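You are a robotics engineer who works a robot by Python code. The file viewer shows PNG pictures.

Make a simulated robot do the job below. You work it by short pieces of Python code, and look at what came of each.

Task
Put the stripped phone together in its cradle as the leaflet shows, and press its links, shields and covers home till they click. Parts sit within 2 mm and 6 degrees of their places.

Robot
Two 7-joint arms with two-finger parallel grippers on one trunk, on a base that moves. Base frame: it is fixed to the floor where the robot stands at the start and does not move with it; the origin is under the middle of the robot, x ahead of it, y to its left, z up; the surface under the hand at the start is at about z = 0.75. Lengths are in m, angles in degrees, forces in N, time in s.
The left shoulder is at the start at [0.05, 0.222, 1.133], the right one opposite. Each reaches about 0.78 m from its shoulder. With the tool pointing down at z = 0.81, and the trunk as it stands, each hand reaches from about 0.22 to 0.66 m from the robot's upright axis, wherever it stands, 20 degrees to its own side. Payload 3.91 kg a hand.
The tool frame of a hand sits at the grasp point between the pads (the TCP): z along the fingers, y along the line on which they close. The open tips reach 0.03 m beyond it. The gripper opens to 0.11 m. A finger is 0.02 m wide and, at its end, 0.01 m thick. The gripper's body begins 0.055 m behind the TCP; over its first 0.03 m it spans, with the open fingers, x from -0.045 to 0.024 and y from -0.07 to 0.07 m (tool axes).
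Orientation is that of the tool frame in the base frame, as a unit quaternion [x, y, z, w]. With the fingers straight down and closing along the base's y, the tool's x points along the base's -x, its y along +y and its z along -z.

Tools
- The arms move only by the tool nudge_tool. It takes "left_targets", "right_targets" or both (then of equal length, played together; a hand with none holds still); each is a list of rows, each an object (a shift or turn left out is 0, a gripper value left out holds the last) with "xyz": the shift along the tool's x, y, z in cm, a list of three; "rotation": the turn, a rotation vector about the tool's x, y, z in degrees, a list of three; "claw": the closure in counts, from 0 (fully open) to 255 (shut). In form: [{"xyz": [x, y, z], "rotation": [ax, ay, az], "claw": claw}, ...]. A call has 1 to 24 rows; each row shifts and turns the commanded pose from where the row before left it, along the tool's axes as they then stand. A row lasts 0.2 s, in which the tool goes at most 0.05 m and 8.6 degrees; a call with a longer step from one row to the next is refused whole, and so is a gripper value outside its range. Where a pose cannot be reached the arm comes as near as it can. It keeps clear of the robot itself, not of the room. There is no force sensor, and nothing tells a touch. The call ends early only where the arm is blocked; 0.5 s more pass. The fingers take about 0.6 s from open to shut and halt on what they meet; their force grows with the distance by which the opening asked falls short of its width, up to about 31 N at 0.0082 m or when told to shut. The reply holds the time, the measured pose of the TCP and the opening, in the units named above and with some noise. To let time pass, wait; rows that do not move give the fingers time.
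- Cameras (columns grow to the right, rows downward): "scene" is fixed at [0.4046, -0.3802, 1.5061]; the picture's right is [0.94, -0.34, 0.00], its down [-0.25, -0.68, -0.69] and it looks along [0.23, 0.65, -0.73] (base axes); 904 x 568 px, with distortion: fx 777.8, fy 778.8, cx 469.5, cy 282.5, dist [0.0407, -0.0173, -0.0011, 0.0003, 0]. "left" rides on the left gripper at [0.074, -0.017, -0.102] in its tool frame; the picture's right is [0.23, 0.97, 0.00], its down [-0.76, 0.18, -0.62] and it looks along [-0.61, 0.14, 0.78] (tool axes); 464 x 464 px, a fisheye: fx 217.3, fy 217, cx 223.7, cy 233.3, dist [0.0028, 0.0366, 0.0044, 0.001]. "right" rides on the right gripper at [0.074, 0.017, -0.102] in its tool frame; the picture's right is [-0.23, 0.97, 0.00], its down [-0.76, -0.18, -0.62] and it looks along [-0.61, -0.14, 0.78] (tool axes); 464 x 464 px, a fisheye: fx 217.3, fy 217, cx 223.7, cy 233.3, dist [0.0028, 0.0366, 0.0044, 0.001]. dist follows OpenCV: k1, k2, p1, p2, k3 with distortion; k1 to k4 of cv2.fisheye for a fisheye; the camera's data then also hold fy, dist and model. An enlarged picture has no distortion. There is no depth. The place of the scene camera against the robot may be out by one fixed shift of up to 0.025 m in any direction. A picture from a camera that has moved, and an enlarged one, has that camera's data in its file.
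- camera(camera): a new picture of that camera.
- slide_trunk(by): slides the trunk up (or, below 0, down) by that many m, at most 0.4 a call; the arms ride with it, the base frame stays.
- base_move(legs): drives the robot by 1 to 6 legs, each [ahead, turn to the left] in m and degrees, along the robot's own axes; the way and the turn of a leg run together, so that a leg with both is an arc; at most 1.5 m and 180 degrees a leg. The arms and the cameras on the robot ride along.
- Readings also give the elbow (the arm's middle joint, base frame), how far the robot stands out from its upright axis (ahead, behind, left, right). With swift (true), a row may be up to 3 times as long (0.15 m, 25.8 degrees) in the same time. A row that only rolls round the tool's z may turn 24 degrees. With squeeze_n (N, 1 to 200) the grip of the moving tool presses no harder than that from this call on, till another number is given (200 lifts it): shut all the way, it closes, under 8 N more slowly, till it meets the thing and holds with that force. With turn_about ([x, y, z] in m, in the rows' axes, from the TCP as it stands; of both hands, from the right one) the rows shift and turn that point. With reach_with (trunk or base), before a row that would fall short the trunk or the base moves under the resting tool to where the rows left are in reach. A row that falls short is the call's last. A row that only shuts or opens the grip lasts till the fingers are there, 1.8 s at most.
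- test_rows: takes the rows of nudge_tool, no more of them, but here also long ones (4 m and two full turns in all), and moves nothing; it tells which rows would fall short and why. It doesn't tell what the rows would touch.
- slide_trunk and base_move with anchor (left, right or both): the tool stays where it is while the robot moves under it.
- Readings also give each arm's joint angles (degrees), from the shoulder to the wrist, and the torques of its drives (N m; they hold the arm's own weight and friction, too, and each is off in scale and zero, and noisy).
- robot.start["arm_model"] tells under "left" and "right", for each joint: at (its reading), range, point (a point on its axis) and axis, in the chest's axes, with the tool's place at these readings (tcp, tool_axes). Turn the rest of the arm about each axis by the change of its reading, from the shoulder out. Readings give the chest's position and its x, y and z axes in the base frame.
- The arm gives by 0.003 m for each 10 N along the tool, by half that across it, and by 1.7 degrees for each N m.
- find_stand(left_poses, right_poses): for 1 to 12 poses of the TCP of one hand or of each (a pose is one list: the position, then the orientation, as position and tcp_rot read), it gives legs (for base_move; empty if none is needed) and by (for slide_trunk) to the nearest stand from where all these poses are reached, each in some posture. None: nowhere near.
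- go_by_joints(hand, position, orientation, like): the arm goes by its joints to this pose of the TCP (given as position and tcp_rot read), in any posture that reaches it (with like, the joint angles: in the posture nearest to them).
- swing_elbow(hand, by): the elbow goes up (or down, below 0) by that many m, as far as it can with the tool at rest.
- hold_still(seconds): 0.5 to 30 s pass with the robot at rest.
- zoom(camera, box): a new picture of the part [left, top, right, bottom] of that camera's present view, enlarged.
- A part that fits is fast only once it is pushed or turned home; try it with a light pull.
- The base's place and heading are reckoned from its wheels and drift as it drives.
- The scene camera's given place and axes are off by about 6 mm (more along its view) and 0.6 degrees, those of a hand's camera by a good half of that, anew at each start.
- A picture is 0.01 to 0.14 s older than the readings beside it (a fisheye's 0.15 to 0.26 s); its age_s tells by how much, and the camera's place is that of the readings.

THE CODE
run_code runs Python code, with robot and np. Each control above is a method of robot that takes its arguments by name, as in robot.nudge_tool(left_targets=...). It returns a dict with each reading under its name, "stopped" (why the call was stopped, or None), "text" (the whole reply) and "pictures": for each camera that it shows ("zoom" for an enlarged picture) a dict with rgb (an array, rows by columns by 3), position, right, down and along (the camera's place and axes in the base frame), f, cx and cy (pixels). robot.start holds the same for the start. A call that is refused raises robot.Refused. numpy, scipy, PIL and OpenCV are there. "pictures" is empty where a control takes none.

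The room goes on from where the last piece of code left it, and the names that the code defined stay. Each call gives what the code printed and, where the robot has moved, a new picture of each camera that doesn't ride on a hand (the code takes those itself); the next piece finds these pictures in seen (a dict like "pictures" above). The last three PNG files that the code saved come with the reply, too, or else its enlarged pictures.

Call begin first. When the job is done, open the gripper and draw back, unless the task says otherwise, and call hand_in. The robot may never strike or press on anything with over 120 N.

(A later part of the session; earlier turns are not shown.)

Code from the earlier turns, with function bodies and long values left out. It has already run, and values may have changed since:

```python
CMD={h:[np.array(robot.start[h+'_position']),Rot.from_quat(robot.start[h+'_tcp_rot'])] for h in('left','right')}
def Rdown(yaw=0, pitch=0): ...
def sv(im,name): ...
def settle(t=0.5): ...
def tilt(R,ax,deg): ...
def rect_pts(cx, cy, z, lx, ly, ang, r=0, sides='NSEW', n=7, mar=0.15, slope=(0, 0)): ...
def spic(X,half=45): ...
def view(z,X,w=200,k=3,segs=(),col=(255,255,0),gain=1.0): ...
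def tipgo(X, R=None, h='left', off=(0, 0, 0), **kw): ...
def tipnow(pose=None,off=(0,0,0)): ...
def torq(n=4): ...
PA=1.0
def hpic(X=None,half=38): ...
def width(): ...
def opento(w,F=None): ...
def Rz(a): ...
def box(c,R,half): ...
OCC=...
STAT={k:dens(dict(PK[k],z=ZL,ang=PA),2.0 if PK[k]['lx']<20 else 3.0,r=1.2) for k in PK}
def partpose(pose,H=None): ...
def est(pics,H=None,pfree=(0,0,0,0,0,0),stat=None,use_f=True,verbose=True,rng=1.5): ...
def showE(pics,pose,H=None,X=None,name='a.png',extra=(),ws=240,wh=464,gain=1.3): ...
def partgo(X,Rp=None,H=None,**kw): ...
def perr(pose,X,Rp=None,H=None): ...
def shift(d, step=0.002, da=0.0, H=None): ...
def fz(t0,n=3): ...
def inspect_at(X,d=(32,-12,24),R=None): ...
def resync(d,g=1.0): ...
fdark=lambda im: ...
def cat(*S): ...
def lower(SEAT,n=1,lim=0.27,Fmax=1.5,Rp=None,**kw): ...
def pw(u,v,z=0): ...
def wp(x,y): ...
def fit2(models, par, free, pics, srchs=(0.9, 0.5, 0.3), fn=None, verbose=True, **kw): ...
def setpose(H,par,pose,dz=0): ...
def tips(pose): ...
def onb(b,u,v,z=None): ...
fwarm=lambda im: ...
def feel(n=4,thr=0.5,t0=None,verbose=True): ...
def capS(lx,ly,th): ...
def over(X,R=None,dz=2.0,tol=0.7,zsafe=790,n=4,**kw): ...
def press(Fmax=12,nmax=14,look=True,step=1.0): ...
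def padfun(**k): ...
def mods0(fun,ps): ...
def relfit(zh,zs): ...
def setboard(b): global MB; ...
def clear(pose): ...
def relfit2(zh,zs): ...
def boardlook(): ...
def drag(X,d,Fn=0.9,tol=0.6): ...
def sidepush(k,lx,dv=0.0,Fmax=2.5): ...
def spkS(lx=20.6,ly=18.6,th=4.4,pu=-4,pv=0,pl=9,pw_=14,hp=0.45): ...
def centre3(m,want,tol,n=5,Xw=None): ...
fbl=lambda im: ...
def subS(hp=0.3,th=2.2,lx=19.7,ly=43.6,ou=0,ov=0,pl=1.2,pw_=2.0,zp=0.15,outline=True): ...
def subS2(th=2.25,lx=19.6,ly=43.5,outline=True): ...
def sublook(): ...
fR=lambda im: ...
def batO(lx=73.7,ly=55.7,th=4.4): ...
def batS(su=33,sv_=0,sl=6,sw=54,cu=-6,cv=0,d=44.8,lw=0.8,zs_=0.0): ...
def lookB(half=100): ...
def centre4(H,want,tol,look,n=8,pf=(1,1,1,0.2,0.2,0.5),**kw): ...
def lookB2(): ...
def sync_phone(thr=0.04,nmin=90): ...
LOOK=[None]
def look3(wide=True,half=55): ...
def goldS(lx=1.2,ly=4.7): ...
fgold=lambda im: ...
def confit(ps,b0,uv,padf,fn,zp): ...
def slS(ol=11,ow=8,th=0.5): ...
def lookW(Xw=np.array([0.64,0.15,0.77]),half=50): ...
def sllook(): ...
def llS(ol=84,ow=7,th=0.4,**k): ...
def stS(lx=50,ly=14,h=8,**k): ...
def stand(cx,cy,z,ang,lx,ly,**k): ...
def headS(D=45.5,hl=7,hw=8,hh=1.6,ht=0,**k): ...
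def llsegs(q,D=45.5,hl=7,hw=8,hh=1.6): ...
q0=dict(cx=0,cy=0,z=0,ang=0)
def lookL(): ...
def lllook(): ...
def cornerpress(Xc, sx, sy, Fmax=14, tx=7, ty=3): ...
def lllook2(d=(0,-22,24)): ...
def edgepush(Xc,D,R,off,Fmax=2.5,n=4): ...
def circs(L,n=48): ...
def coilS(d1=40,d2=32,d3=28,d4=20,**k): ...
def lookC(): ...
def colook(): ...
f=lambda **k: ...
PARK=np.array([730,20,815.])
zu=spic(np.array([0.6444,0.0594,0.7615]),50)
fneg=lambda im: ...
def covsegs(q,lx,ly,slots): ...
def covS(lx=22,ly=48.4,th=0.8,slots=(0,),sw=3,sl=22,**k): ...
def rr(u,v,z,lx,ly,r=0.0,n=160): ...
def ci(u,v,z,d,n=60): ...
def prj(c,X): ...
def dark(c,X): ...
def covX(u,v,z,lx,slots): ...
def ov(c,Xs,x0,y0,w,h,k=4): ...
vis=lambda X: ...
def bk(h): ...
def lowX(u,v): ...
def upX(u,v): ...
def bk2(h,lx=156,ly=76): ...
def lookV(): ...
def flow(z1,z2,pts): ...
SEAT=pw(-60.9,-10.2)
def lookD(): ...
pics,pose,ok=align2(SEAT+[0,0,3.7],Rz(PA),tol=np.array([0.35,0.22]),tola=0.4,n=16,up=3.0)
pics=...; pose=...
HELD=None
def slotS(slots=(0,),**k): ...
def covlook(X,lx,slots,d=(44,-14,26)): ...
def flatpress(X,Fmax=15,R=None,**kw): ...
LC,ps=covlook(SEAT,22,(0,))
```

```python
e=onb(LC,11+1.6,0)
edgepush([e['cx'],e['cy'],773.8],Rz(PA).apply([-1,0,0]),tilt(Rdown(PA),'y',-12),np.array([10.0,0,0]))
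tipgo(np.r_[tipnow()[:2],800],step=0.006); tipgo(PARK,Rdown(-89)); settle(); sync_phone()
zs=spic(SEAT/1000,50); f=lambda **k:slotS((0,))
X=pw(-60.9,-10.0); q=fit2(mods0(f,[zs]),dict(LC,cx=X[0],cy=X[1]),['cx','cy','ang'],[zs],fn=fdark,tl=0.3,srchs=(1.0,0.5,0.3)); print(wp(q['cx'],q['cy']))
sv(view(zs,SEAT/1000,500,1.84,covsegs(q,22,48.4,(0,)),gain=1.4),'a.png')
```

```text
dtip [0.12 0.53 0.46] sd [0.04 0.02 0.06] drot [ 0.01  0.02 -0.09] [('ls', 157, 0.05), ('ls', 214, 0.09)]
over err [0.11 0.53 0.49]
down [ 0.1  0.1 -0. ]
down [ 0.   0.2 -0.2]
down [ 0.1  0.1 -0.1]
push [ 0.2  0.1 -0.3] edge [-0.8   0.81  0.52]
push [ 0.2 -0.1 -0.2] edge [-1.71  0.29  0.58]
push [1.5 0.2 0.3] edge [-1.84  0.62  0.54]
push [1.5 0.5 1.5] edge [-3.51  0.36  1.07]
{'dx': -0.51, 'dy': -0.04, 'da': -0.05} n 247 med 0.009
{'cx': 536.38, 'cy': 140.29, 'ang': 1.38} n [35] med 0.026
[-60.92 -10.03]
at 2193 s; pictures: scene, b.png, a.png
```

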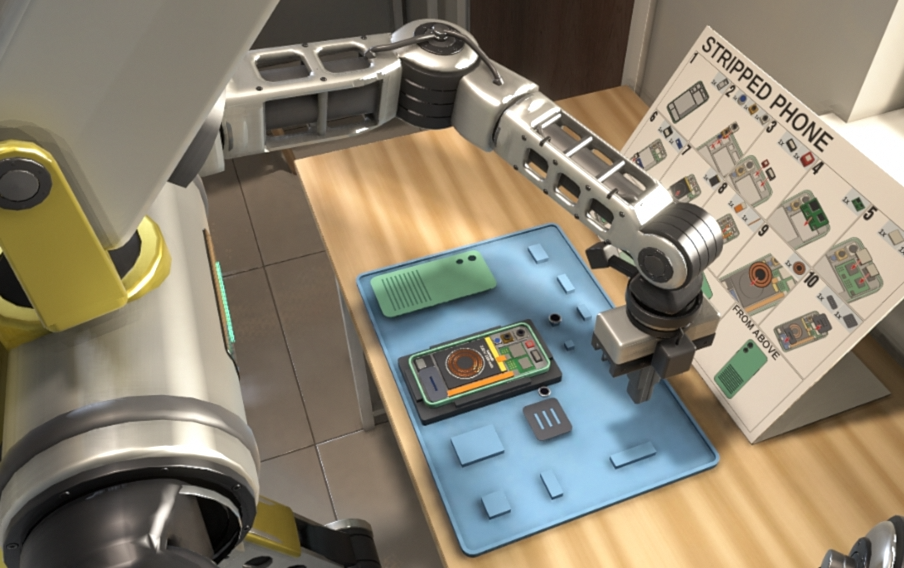

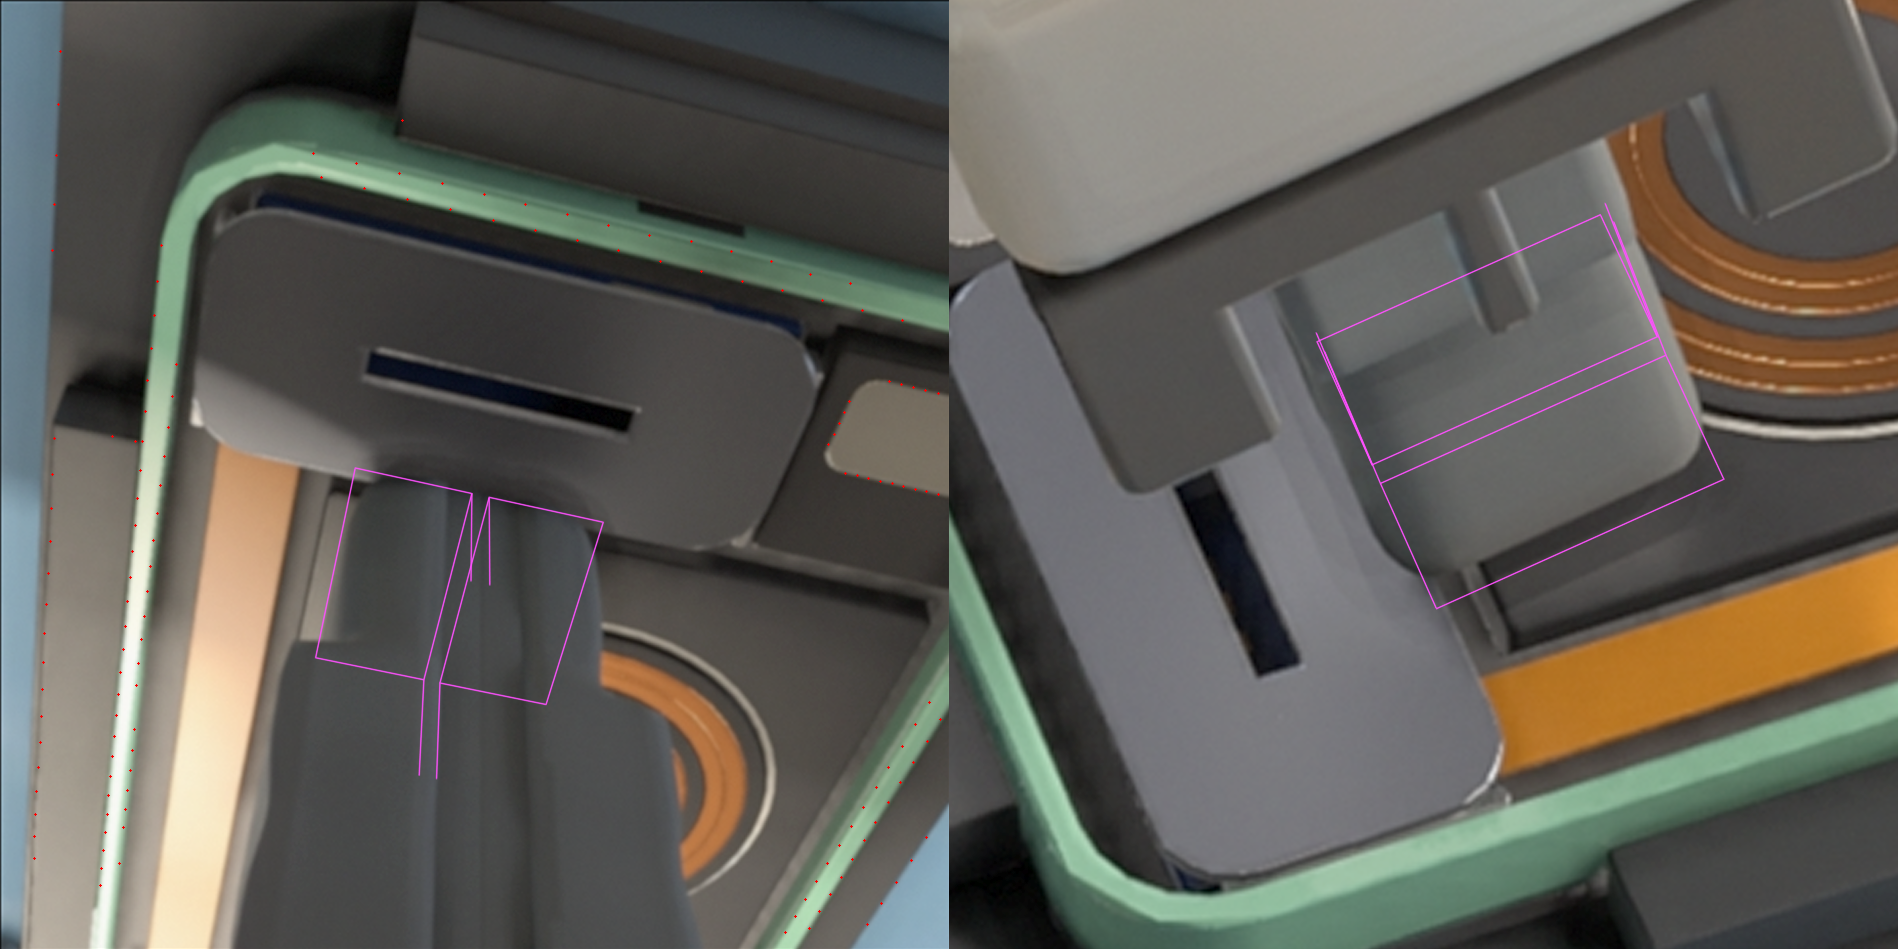

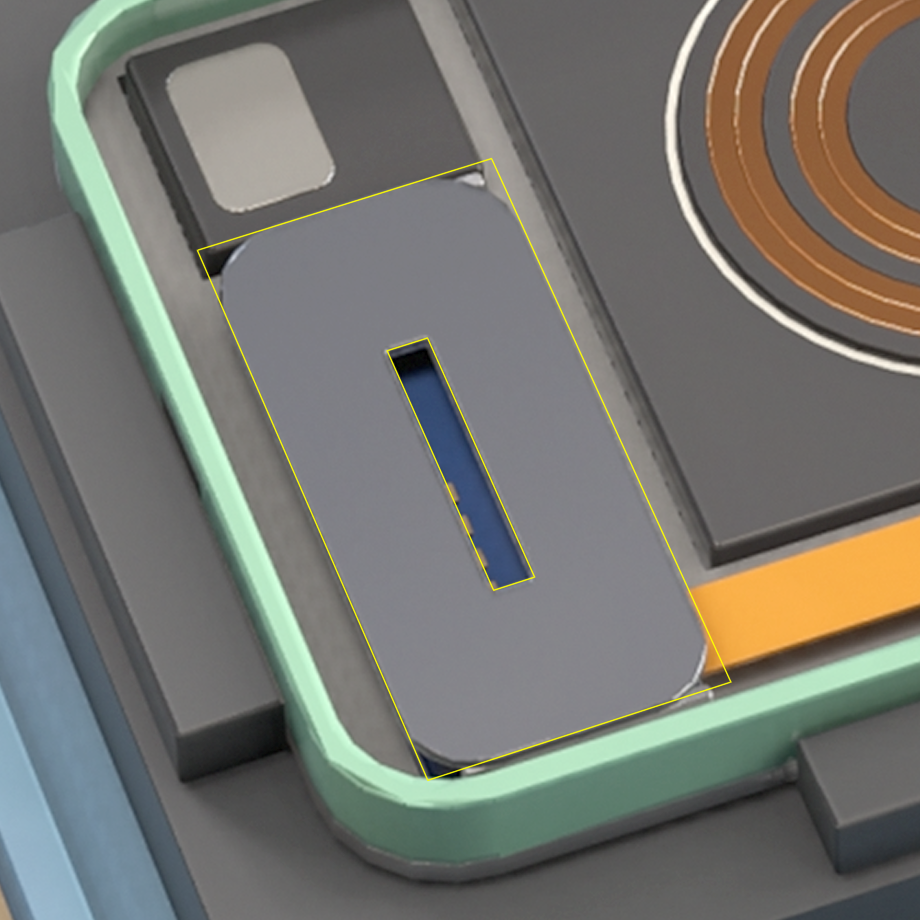

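```python
LC=q; OCC['low']=box([LC['cx'],LC['cy'],774.2],Rz(PA),[10.8,24,0.35])
SL3=(-10,0,10)
def upS(th=0.8,**k):
    P,N,T,Fv=covS(43.94,48.4,th,SL3,3.02,22.0); keep=~((P[:,1]<-0.024)&(P[:,2]<-1e-5))
    return P[keep],N[keep],T[keep],Fv[keep]
qu=fit2(mods0(upS,[zu]),dict(cx=644.5,cy=59.1,z=761.7,ang=1,sx=0,sy=0),['cx','cy','ang'],[zu],fn=fneg,tl=0.3,srchs=(0.5,0.3))
P_,N_,T_,Fv=upS()
HU=dict(name='up',pts=(P_,N_,T_),face=Fv,fn=fneg,segs=covsegs(q0,44,48.4,SL3),h=0.8,boxes=[([0,0,-0.4],[22,24.2,0.4])])
Uc=np.array([qu['cx'],qu['cy'],761.7]); R=Rdown(-89)
tipgo(np.r_[Uc[:2],800],R); opento(49,10); tipgo(Uc+[0,0,9],R,step=0.008); tipgo(Uc+[0,0,3.3],step=0.002); settle()
def lookU():
    X=tipnow()/1000; U=CMD['left'][1]
    return [hpic(X+U.apply([0.003,0,0.003]),65),spic(X+U.apply([0,0,0.003]),55),hpic(X+U.apply([0.05,-0.02,0]),140)]
HU=dict(HU,t=R.inv().apply(Uc-tipnow()),R=R.inv()*Rz(qu['ang']))
pics=lookU(); pose,h=est(pics,HU,(0.5,0.5,0.5,0.1,0.1,0.3),use_f=True,rng=2.0); c,Rp=partpose(pose,h); print(c,np.degrees(Rp.as_rotvec()),width())
showE(pics[:2],pose,h,ws=600,name='a.png')
```

```text
{'cx': 644.57, 'cy': 59.09, 'ang': 1.04} n [131] med 0.007
  dtip [0.08 0.67 0.61] sd [0.03 0.02 0.08] drot [ 0.   -0.01  0.23] [('ls', 25, 0.11), ('lp', 136, 0.03), ('sf', 14, 0.04), ('sp', 75, 0.02), ('ls', 237, 0.08), ('lp', 26, 0.12)]
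  part in tool [-0.58 -0.    4.02] dR [0.03 0.03 0.19] sd [0.04 0.02 0.06 0.09 0.09 0.08]
[644.63  59.16 761.57] [0.06 0.02 1.11] 48.9
at 2199 s; pictures: scene, a.png
```

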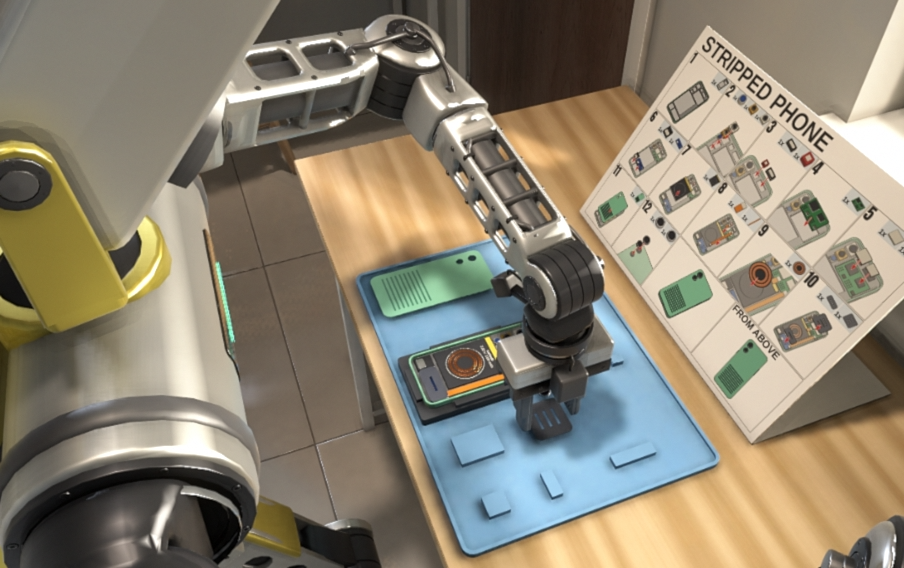

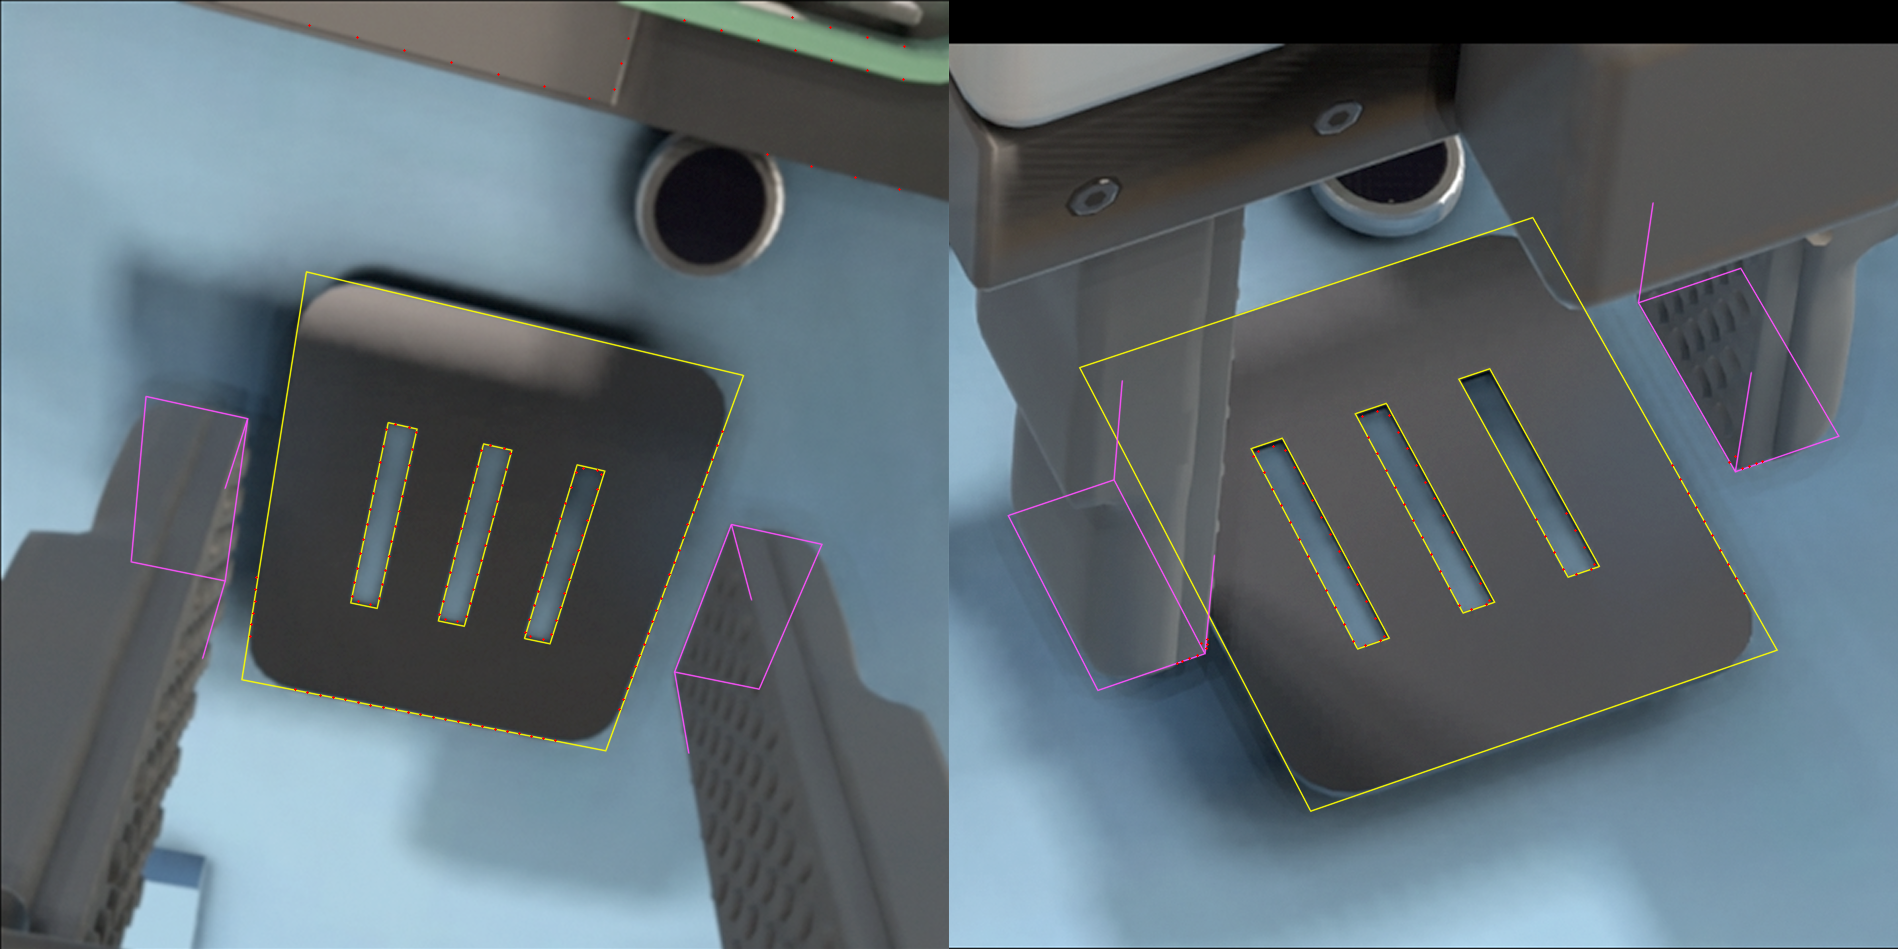

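```python
HU=h; resync(tipnow(pose)-tipnow(),0.7); t0,_=torq(3)
for i in range(5): shift([0,0,-0.97])
print(fz(t0,2).round(1))
HU=dict(HU,t=HU['t']-[0,0,4.9])
pics=lookU(); pose,HU=est(pics,HU,(0.4,0.4,0.5,0.1,0.1,0.2),use_f=True,rng=1.0); print(partpose(pose,HU)[0])
if -1.6<HU['t'][2]<-0.45 and abs(HU['t'][1])<0.6:
    opento(44.8,1.5); print(width()); opento(39.5,1.5); settle(); print(width())
    pics=lookU(); pose,HU=est(pics,HU,(0.3,0.3,0.3,0.5,0.5,0.3),use_f=True,rng=0.6); c,Rp=partpose(pose,HU); print(c,np.degrees(Rp.as_rotvec())); HU0=HU
    shift([0,0,2.0],0.001); settle(2.0)
    pics=lookU(); pose,h=est(pics,HU,(0.3,0.3,0.4,0.5,0.5,0.3),use_f=True,rng=0.6); c,Rp=partpose(pose,h); print(c,np.degrees(Rp.as_rotvec()),width())
showE(pics[:2],pose,HU,ws=600,name='a.png')
```

```text
[0.  0.1 0.3]
  dtip [-0.4  -0.67  0.11] sd [0.03 0.02 0.1 ] drot [-0.08 -0.17 -0.15] [('ls', 21, 0.06), ('lp', 123, 0.03), ('sf', 14, 0.05), ('sp', 66, 0.03), ('ls', 189, 0.07), ('lp', 25, 0.09)]
  part in tool [ 0.17  0.36 -1.21] dR [ 0.   -0.   -0.05] sd [0.04 0.02 0.06 0.09 0.08 0.08]
[644.55  59.05 761.73]
44.900000000000006
43.6
  dtip [-0.19 -0.61 -0.14] sd [0.04 0.02 0.1 ] drot [ 0.01 -0.12 -0.04] [('ls', 25, 0.13), ('lp', 123, 0.03), ('sf', 12, 0.09), ('sp', 54, 0.05), ('ls', 189, 0.09), ('lp', 39, 0.16)]
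  part in tool [-0.16 -0.   -1.12] dR [ 0.93 -0.3  -0.06] sd [0.06 0.02 0.09 0.19 0.19 0.09]
[644.41  58.76 761.39] [-0.25  0.85  0.94]
  dtip [ 0.21 -0.63  0.16] sd [0.04 0.02 0.09] drot [ 0.01 -0.03  0.19] [('ls', 21, 0.14), ('lp', 68, 0.03), ('sf', 15, 0.03), ('sp', 15, 0.11), ('ls', 210, 0.06), ('lp', 8, 0.12)]
  part in tool [-0.31 -0.   -1.15] dR [ 0.14  0.53 -0.01] sd [0.08 0.04 0.14 0.24 0.21 0.13]
[644.81  58.59 763.72] [0.28 1.08 1.2 ] 43.6
at 2213 s; pictures: scene, a.png
```

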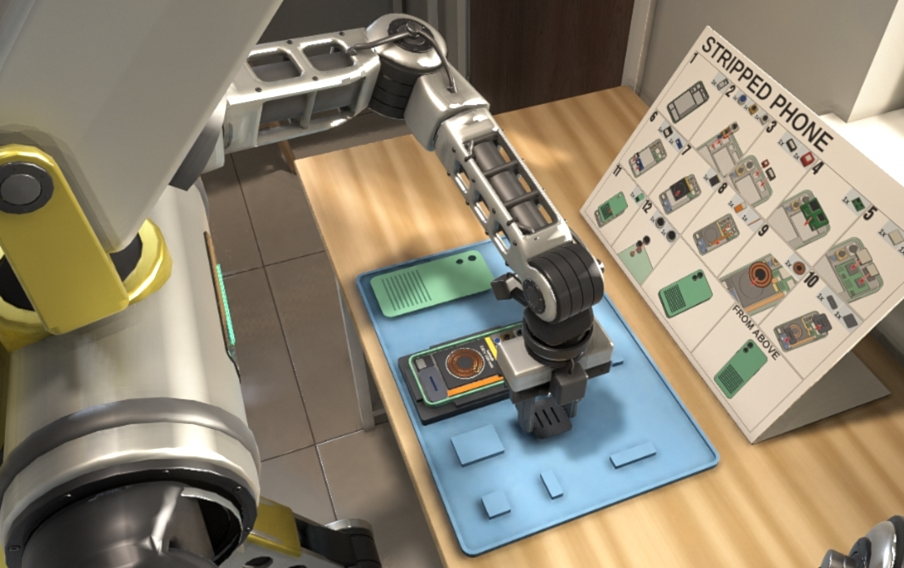

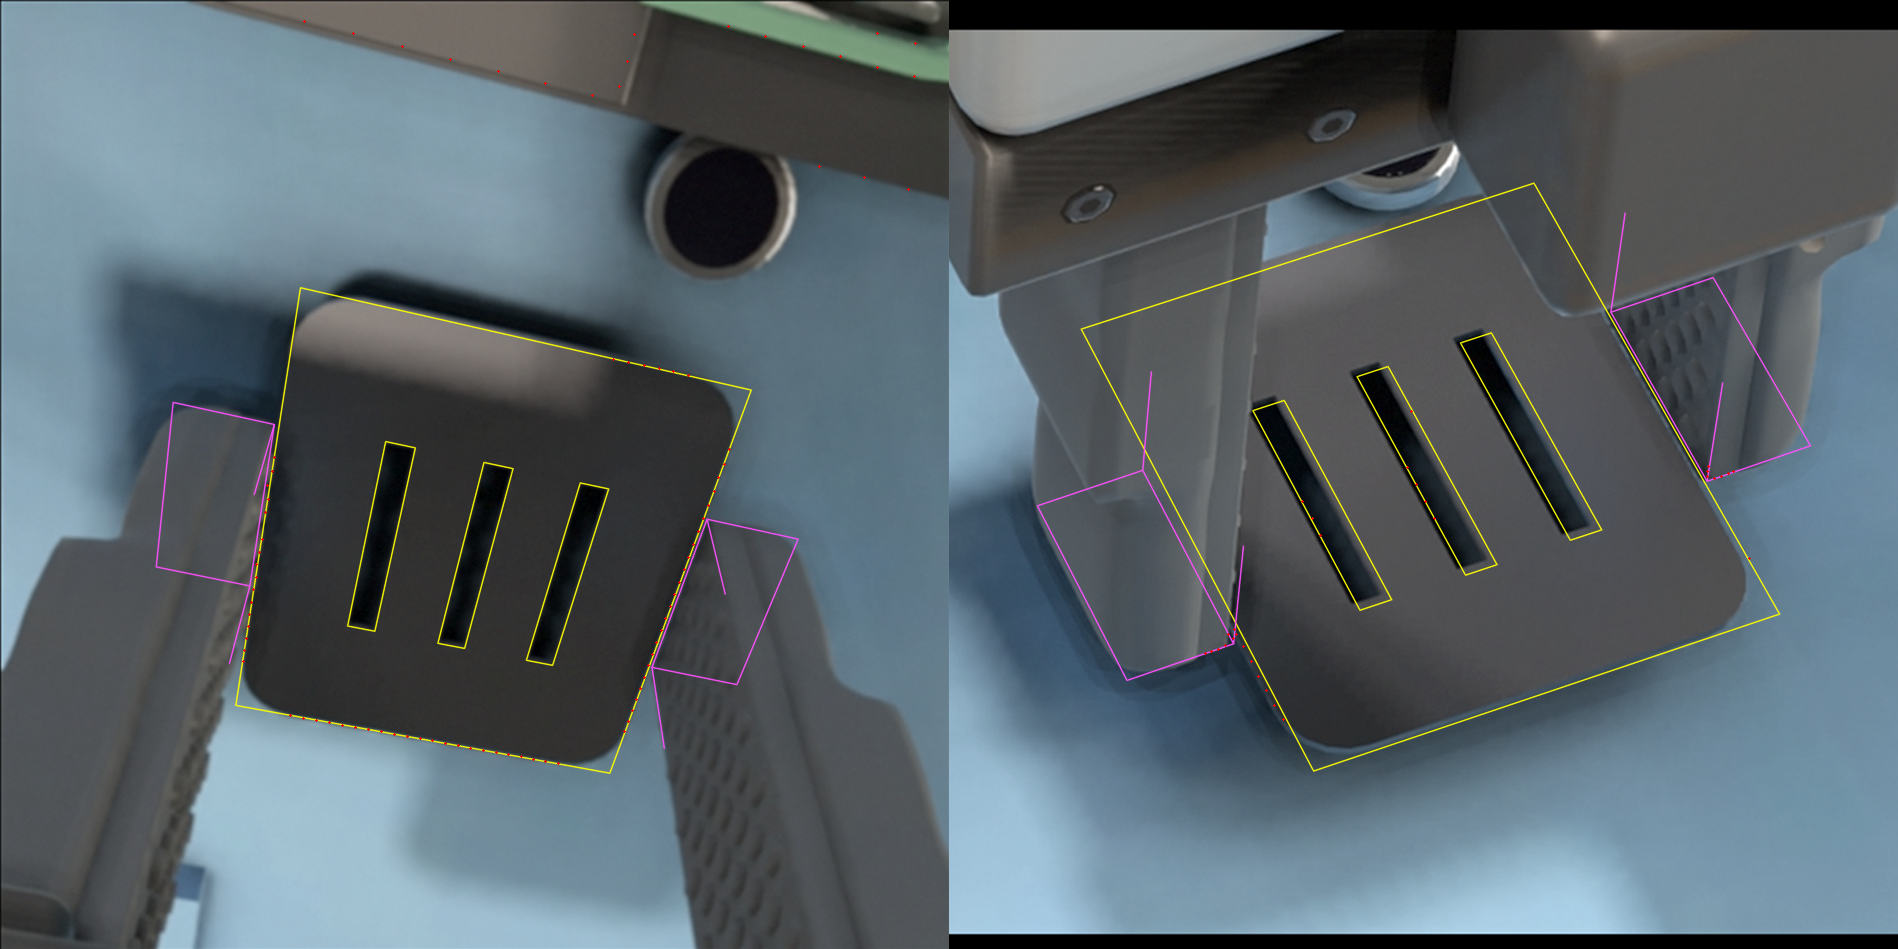

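```python
P_,N_,T_,_=slotS(SL3)
HS={k:v for k,v in HU.items() if k!='face'}; HS.update(pts=(P_,N_,T_),fn=fdark)
pics=lookU(); pose,HS=est(pics,HS,(0.4,0.4,0.6,1,1,0.3),use_f=True,rng=1.2); c,Rp=partpose(pose,HS); print(c,np.degrees(Rp.as_rotvec()),width())
showE(pics[:2],pose,HS,ws=600,name='b.png')
if -2.5<HS['t'][2]<-0.4:
    HELD=HS; SEAT=pw(51,-10); SEAT[2]=774.7; print(SEAT)
    shift([0,0,28.0],0.005); Rs=partpose(CMD['left'])[1]; Rs=Rz(PA-np.degrees(Rs.as_rotvec())[2])*Rs
    partgo(SEAT+[0,0,16],Rs,step=0.012,rstep=3); partgo(SEAT+[0,0,6.5],Rs,step=0.003); settle()
    LOOK[0]=lookD
    pics=lookD(); pose,h=est(pics,HELD,(0.3,0.3,0.3,0.5,0.5,0.3),use_f=False,rng=2.0); print(perr(pose,SEAT,Rz(PA),h),width())
    showE(pics[:2],pose,h,ws=600,name='a.png')
```

```text
dtip [-0.06 -0.58  0.08] sd [0.04 0.02 0.09] drot [-0.01 -0.    0.32] [('ls', 23, 0.06), ('lp', 64, 0.02), ('sf', 13, 0.04), ('sp', 53, 0.02), ('ls', 211, 0.07)]
  part in tool [ 0.51 -0.18 -1.24] dR [ 0.51 -0.2   0.04] sd [0.04 0.02 0.08 0.3  0.33 0.13]
[644.35  59.46 763.73] [-0.48  1.48  1.27] 43.6
[648.28 142.29 774.7 ]
  dtip [ 0.24  0.08 -0.08] sd [0.02 0.02 0.07] drot [ 0.15 -0.08  0.07] [('ls', 143, 0.07), ('lp', 57, 0.04), ('sp', 47, 0.03), ('ls', 275, 0.1), ('lp', 50, 0.16)]
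  part in tool [ 0.49 -0.31 -1.08] dR [-0.12 -0.09 -0.07] sd [0.05 0.02 0.07 0.26 0.28 0.13]
(array([0.14, 0.09, 6.25]), array([-0.42,  1.28,  0.17])) 43.6
at 2218 s; pictures: scene, b.png, a.png
```

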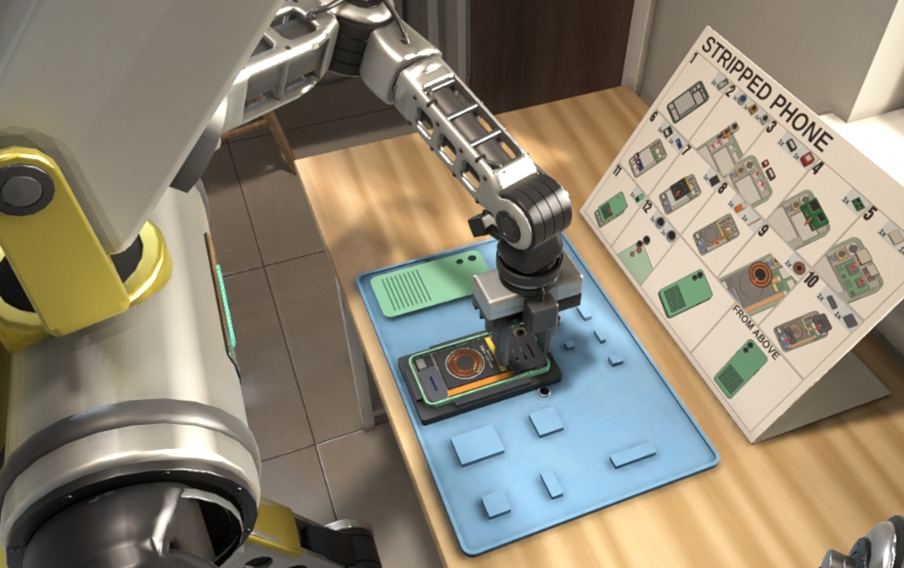

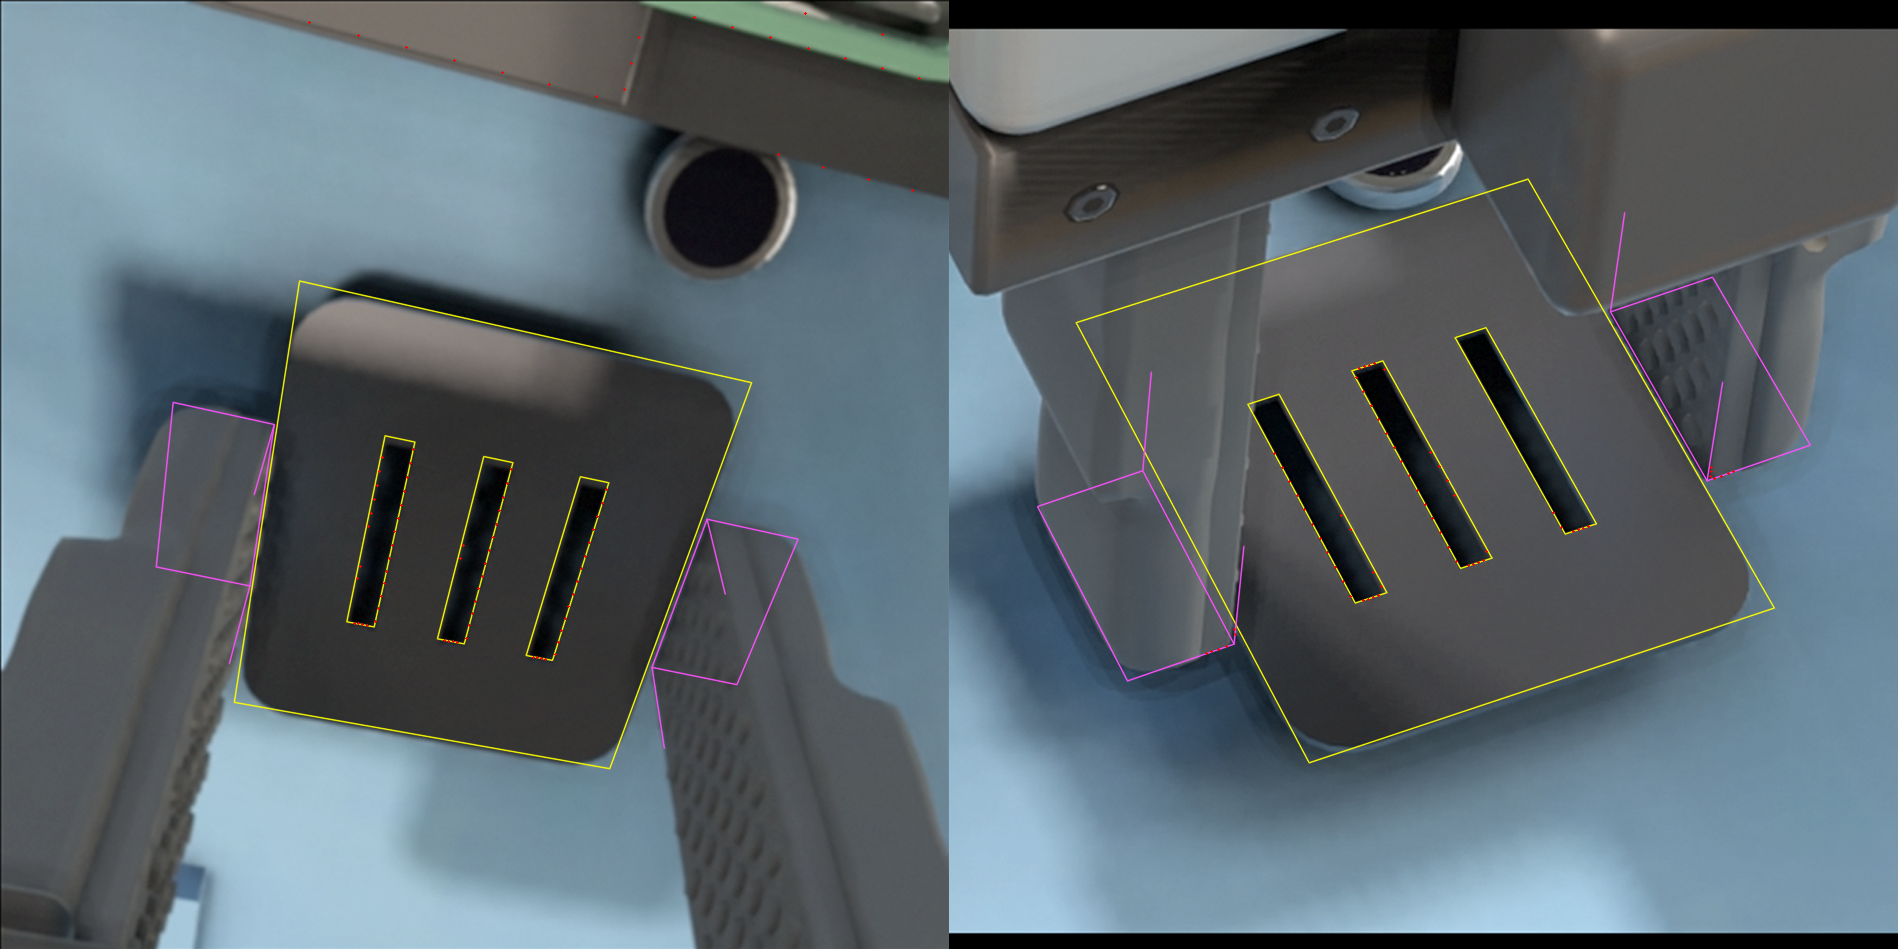

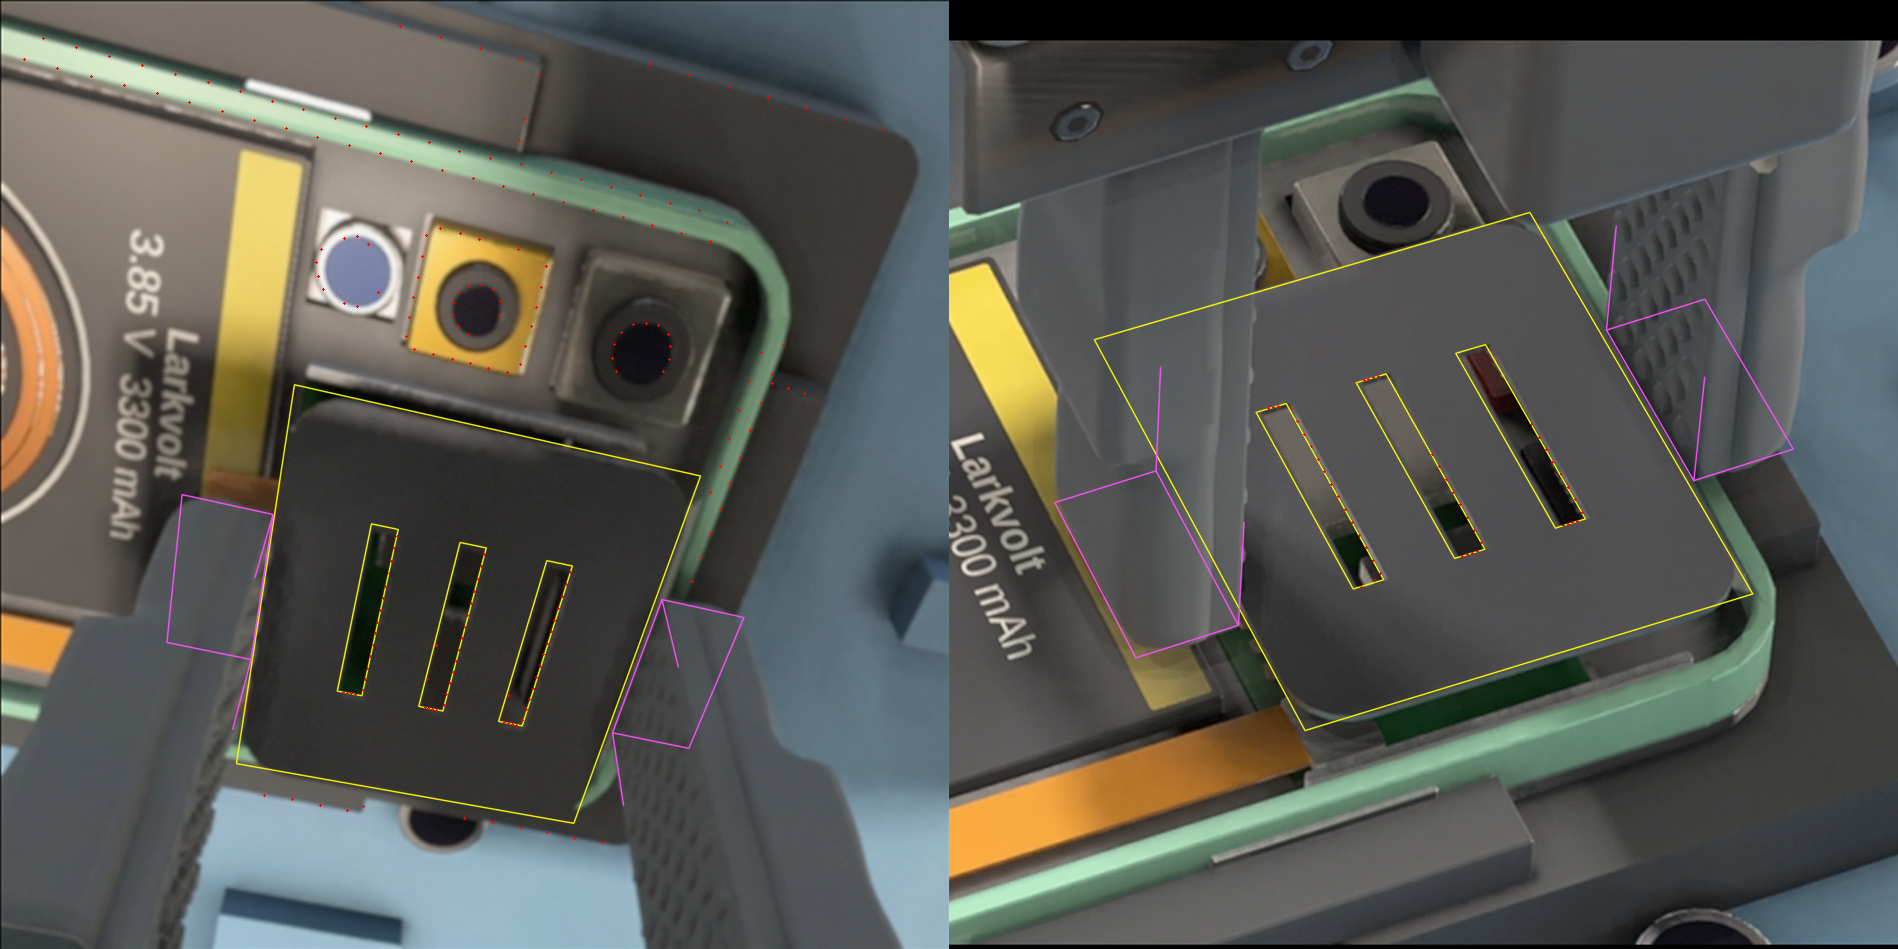

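```python
resync(tipnow(pose)-tipnow(),0.8)
HELD=dict(h,t=np.array([0.2,-0.15,-1.5]),pts=tuple(a[:2] for a in h['pts']))
partgo(SEAT+[0,0,6.5],Rz(PA),step=0.002); partgo(SEAT+[0,0,4.3],Rz(PA),step=0.002)
pics,pose,ok=align2(SEAT+[0,0,4.3],Rz(PA),tol=np.array([0.35,0.22]),tola=0.4,n=16,up=3.0)
if ok:
    good,F,pics,pose=lower(SEAT,2,lim=0.45,Fmax=0.6)
showE(pics[:2],pose,HELD,ws=600,name='a.png')
```

```text
dtip [-0.85 -0.16 -0.55] sd [0.03 0.03 0.07] drot [0.13 0.06 0.14] [('ls', 145, 0.08), ('ls', 270, 0.1)]
0: -0.84 -0.20 -0.56 a0.1 | 1: 0.12 -0.01 0.05 a0.1 OK dt [0.13 0.   0.  ] tilt [0.12 0.01] 14
err [ 0.13 -0.02  3.55] [0.18 0.01 0.13]
F [0.1 0.  0. ]
err [ 0.24 -0.09  2.16] [0.13 0.14 0.12]
F [ 0.2  0.  -0. ]
at 2228 s; pictures: scene, a.png
```

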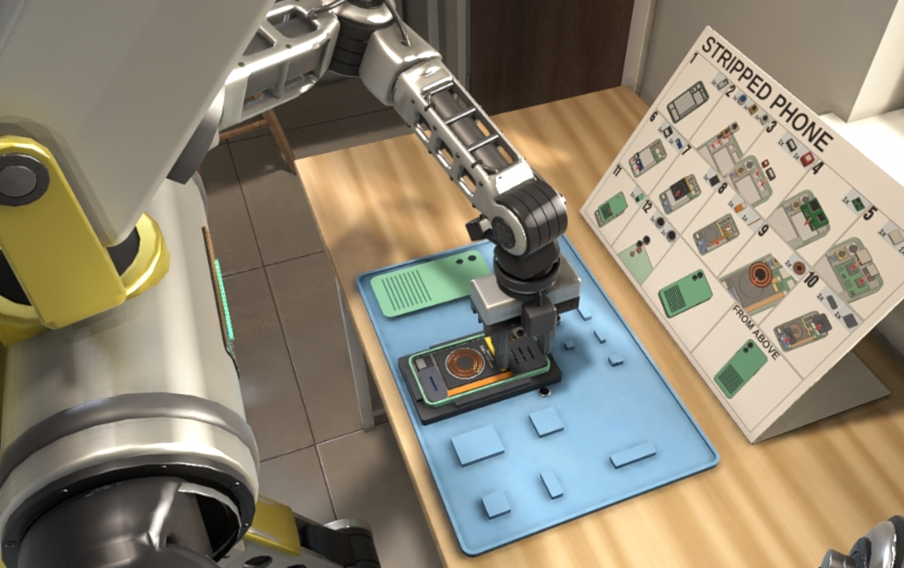

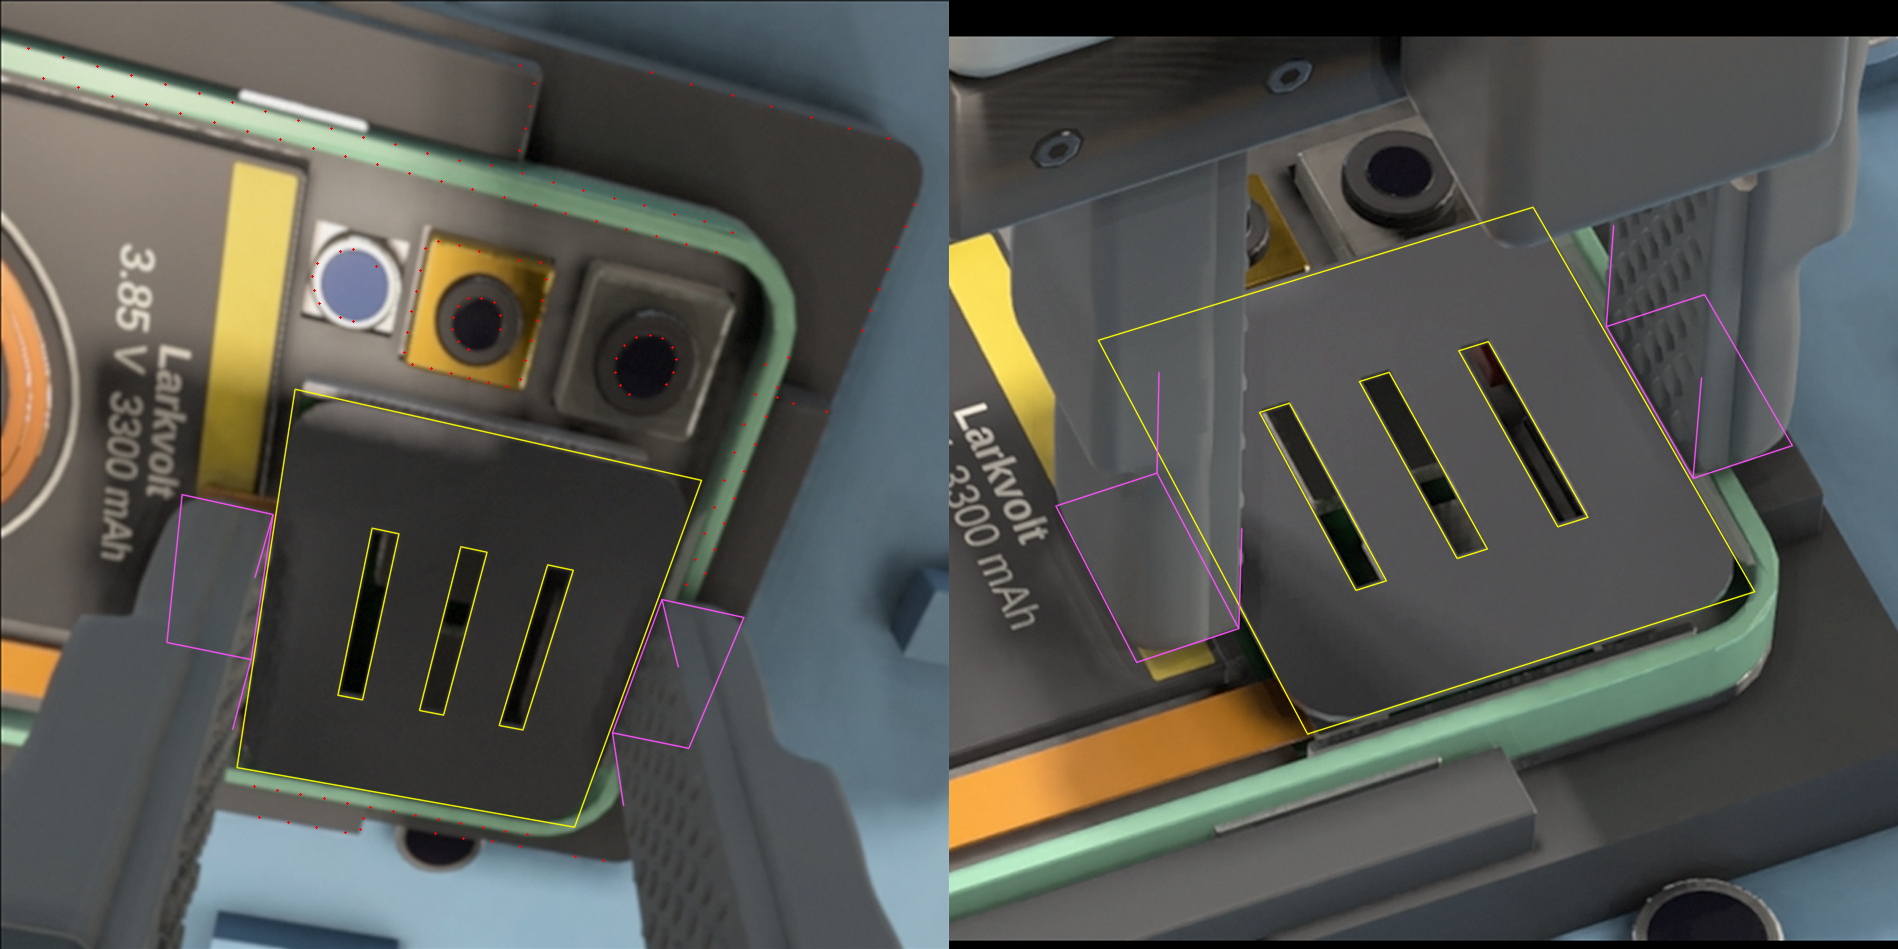

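```python
opento(47.5,1.5); settle(); shift([0,0,4.0],0.002); shift([0,0,18.0],0.005); HELD=None; LOOK[0]=None
opento(0,10); OCC['up']=box(np.r_[SEAT[:2],774.2],Rz(PA),[22,24.2,0.35])
for k in('redf','earf'): STAT.pop(k,None)
UC,ps=covlook(SEAT,44,SL3,d=(50,-14,26))
```

```text
dtip [-0.78 -0.52 -0.5 ] sd [0.03 0.05 0.1 ] drot [-0.06  0.12  0.11] [('ls', 69, 0.09), ('ls', 277, 0.07)]
{'cx': 648.48, 'cy': 142.15, 'z': 774.78, 'ang': 1.16} n [78, 70] med 0.063
  phone frame [ 51.2  -10.14] 0.15
at 2240 s; pictures: scene, a.png
```

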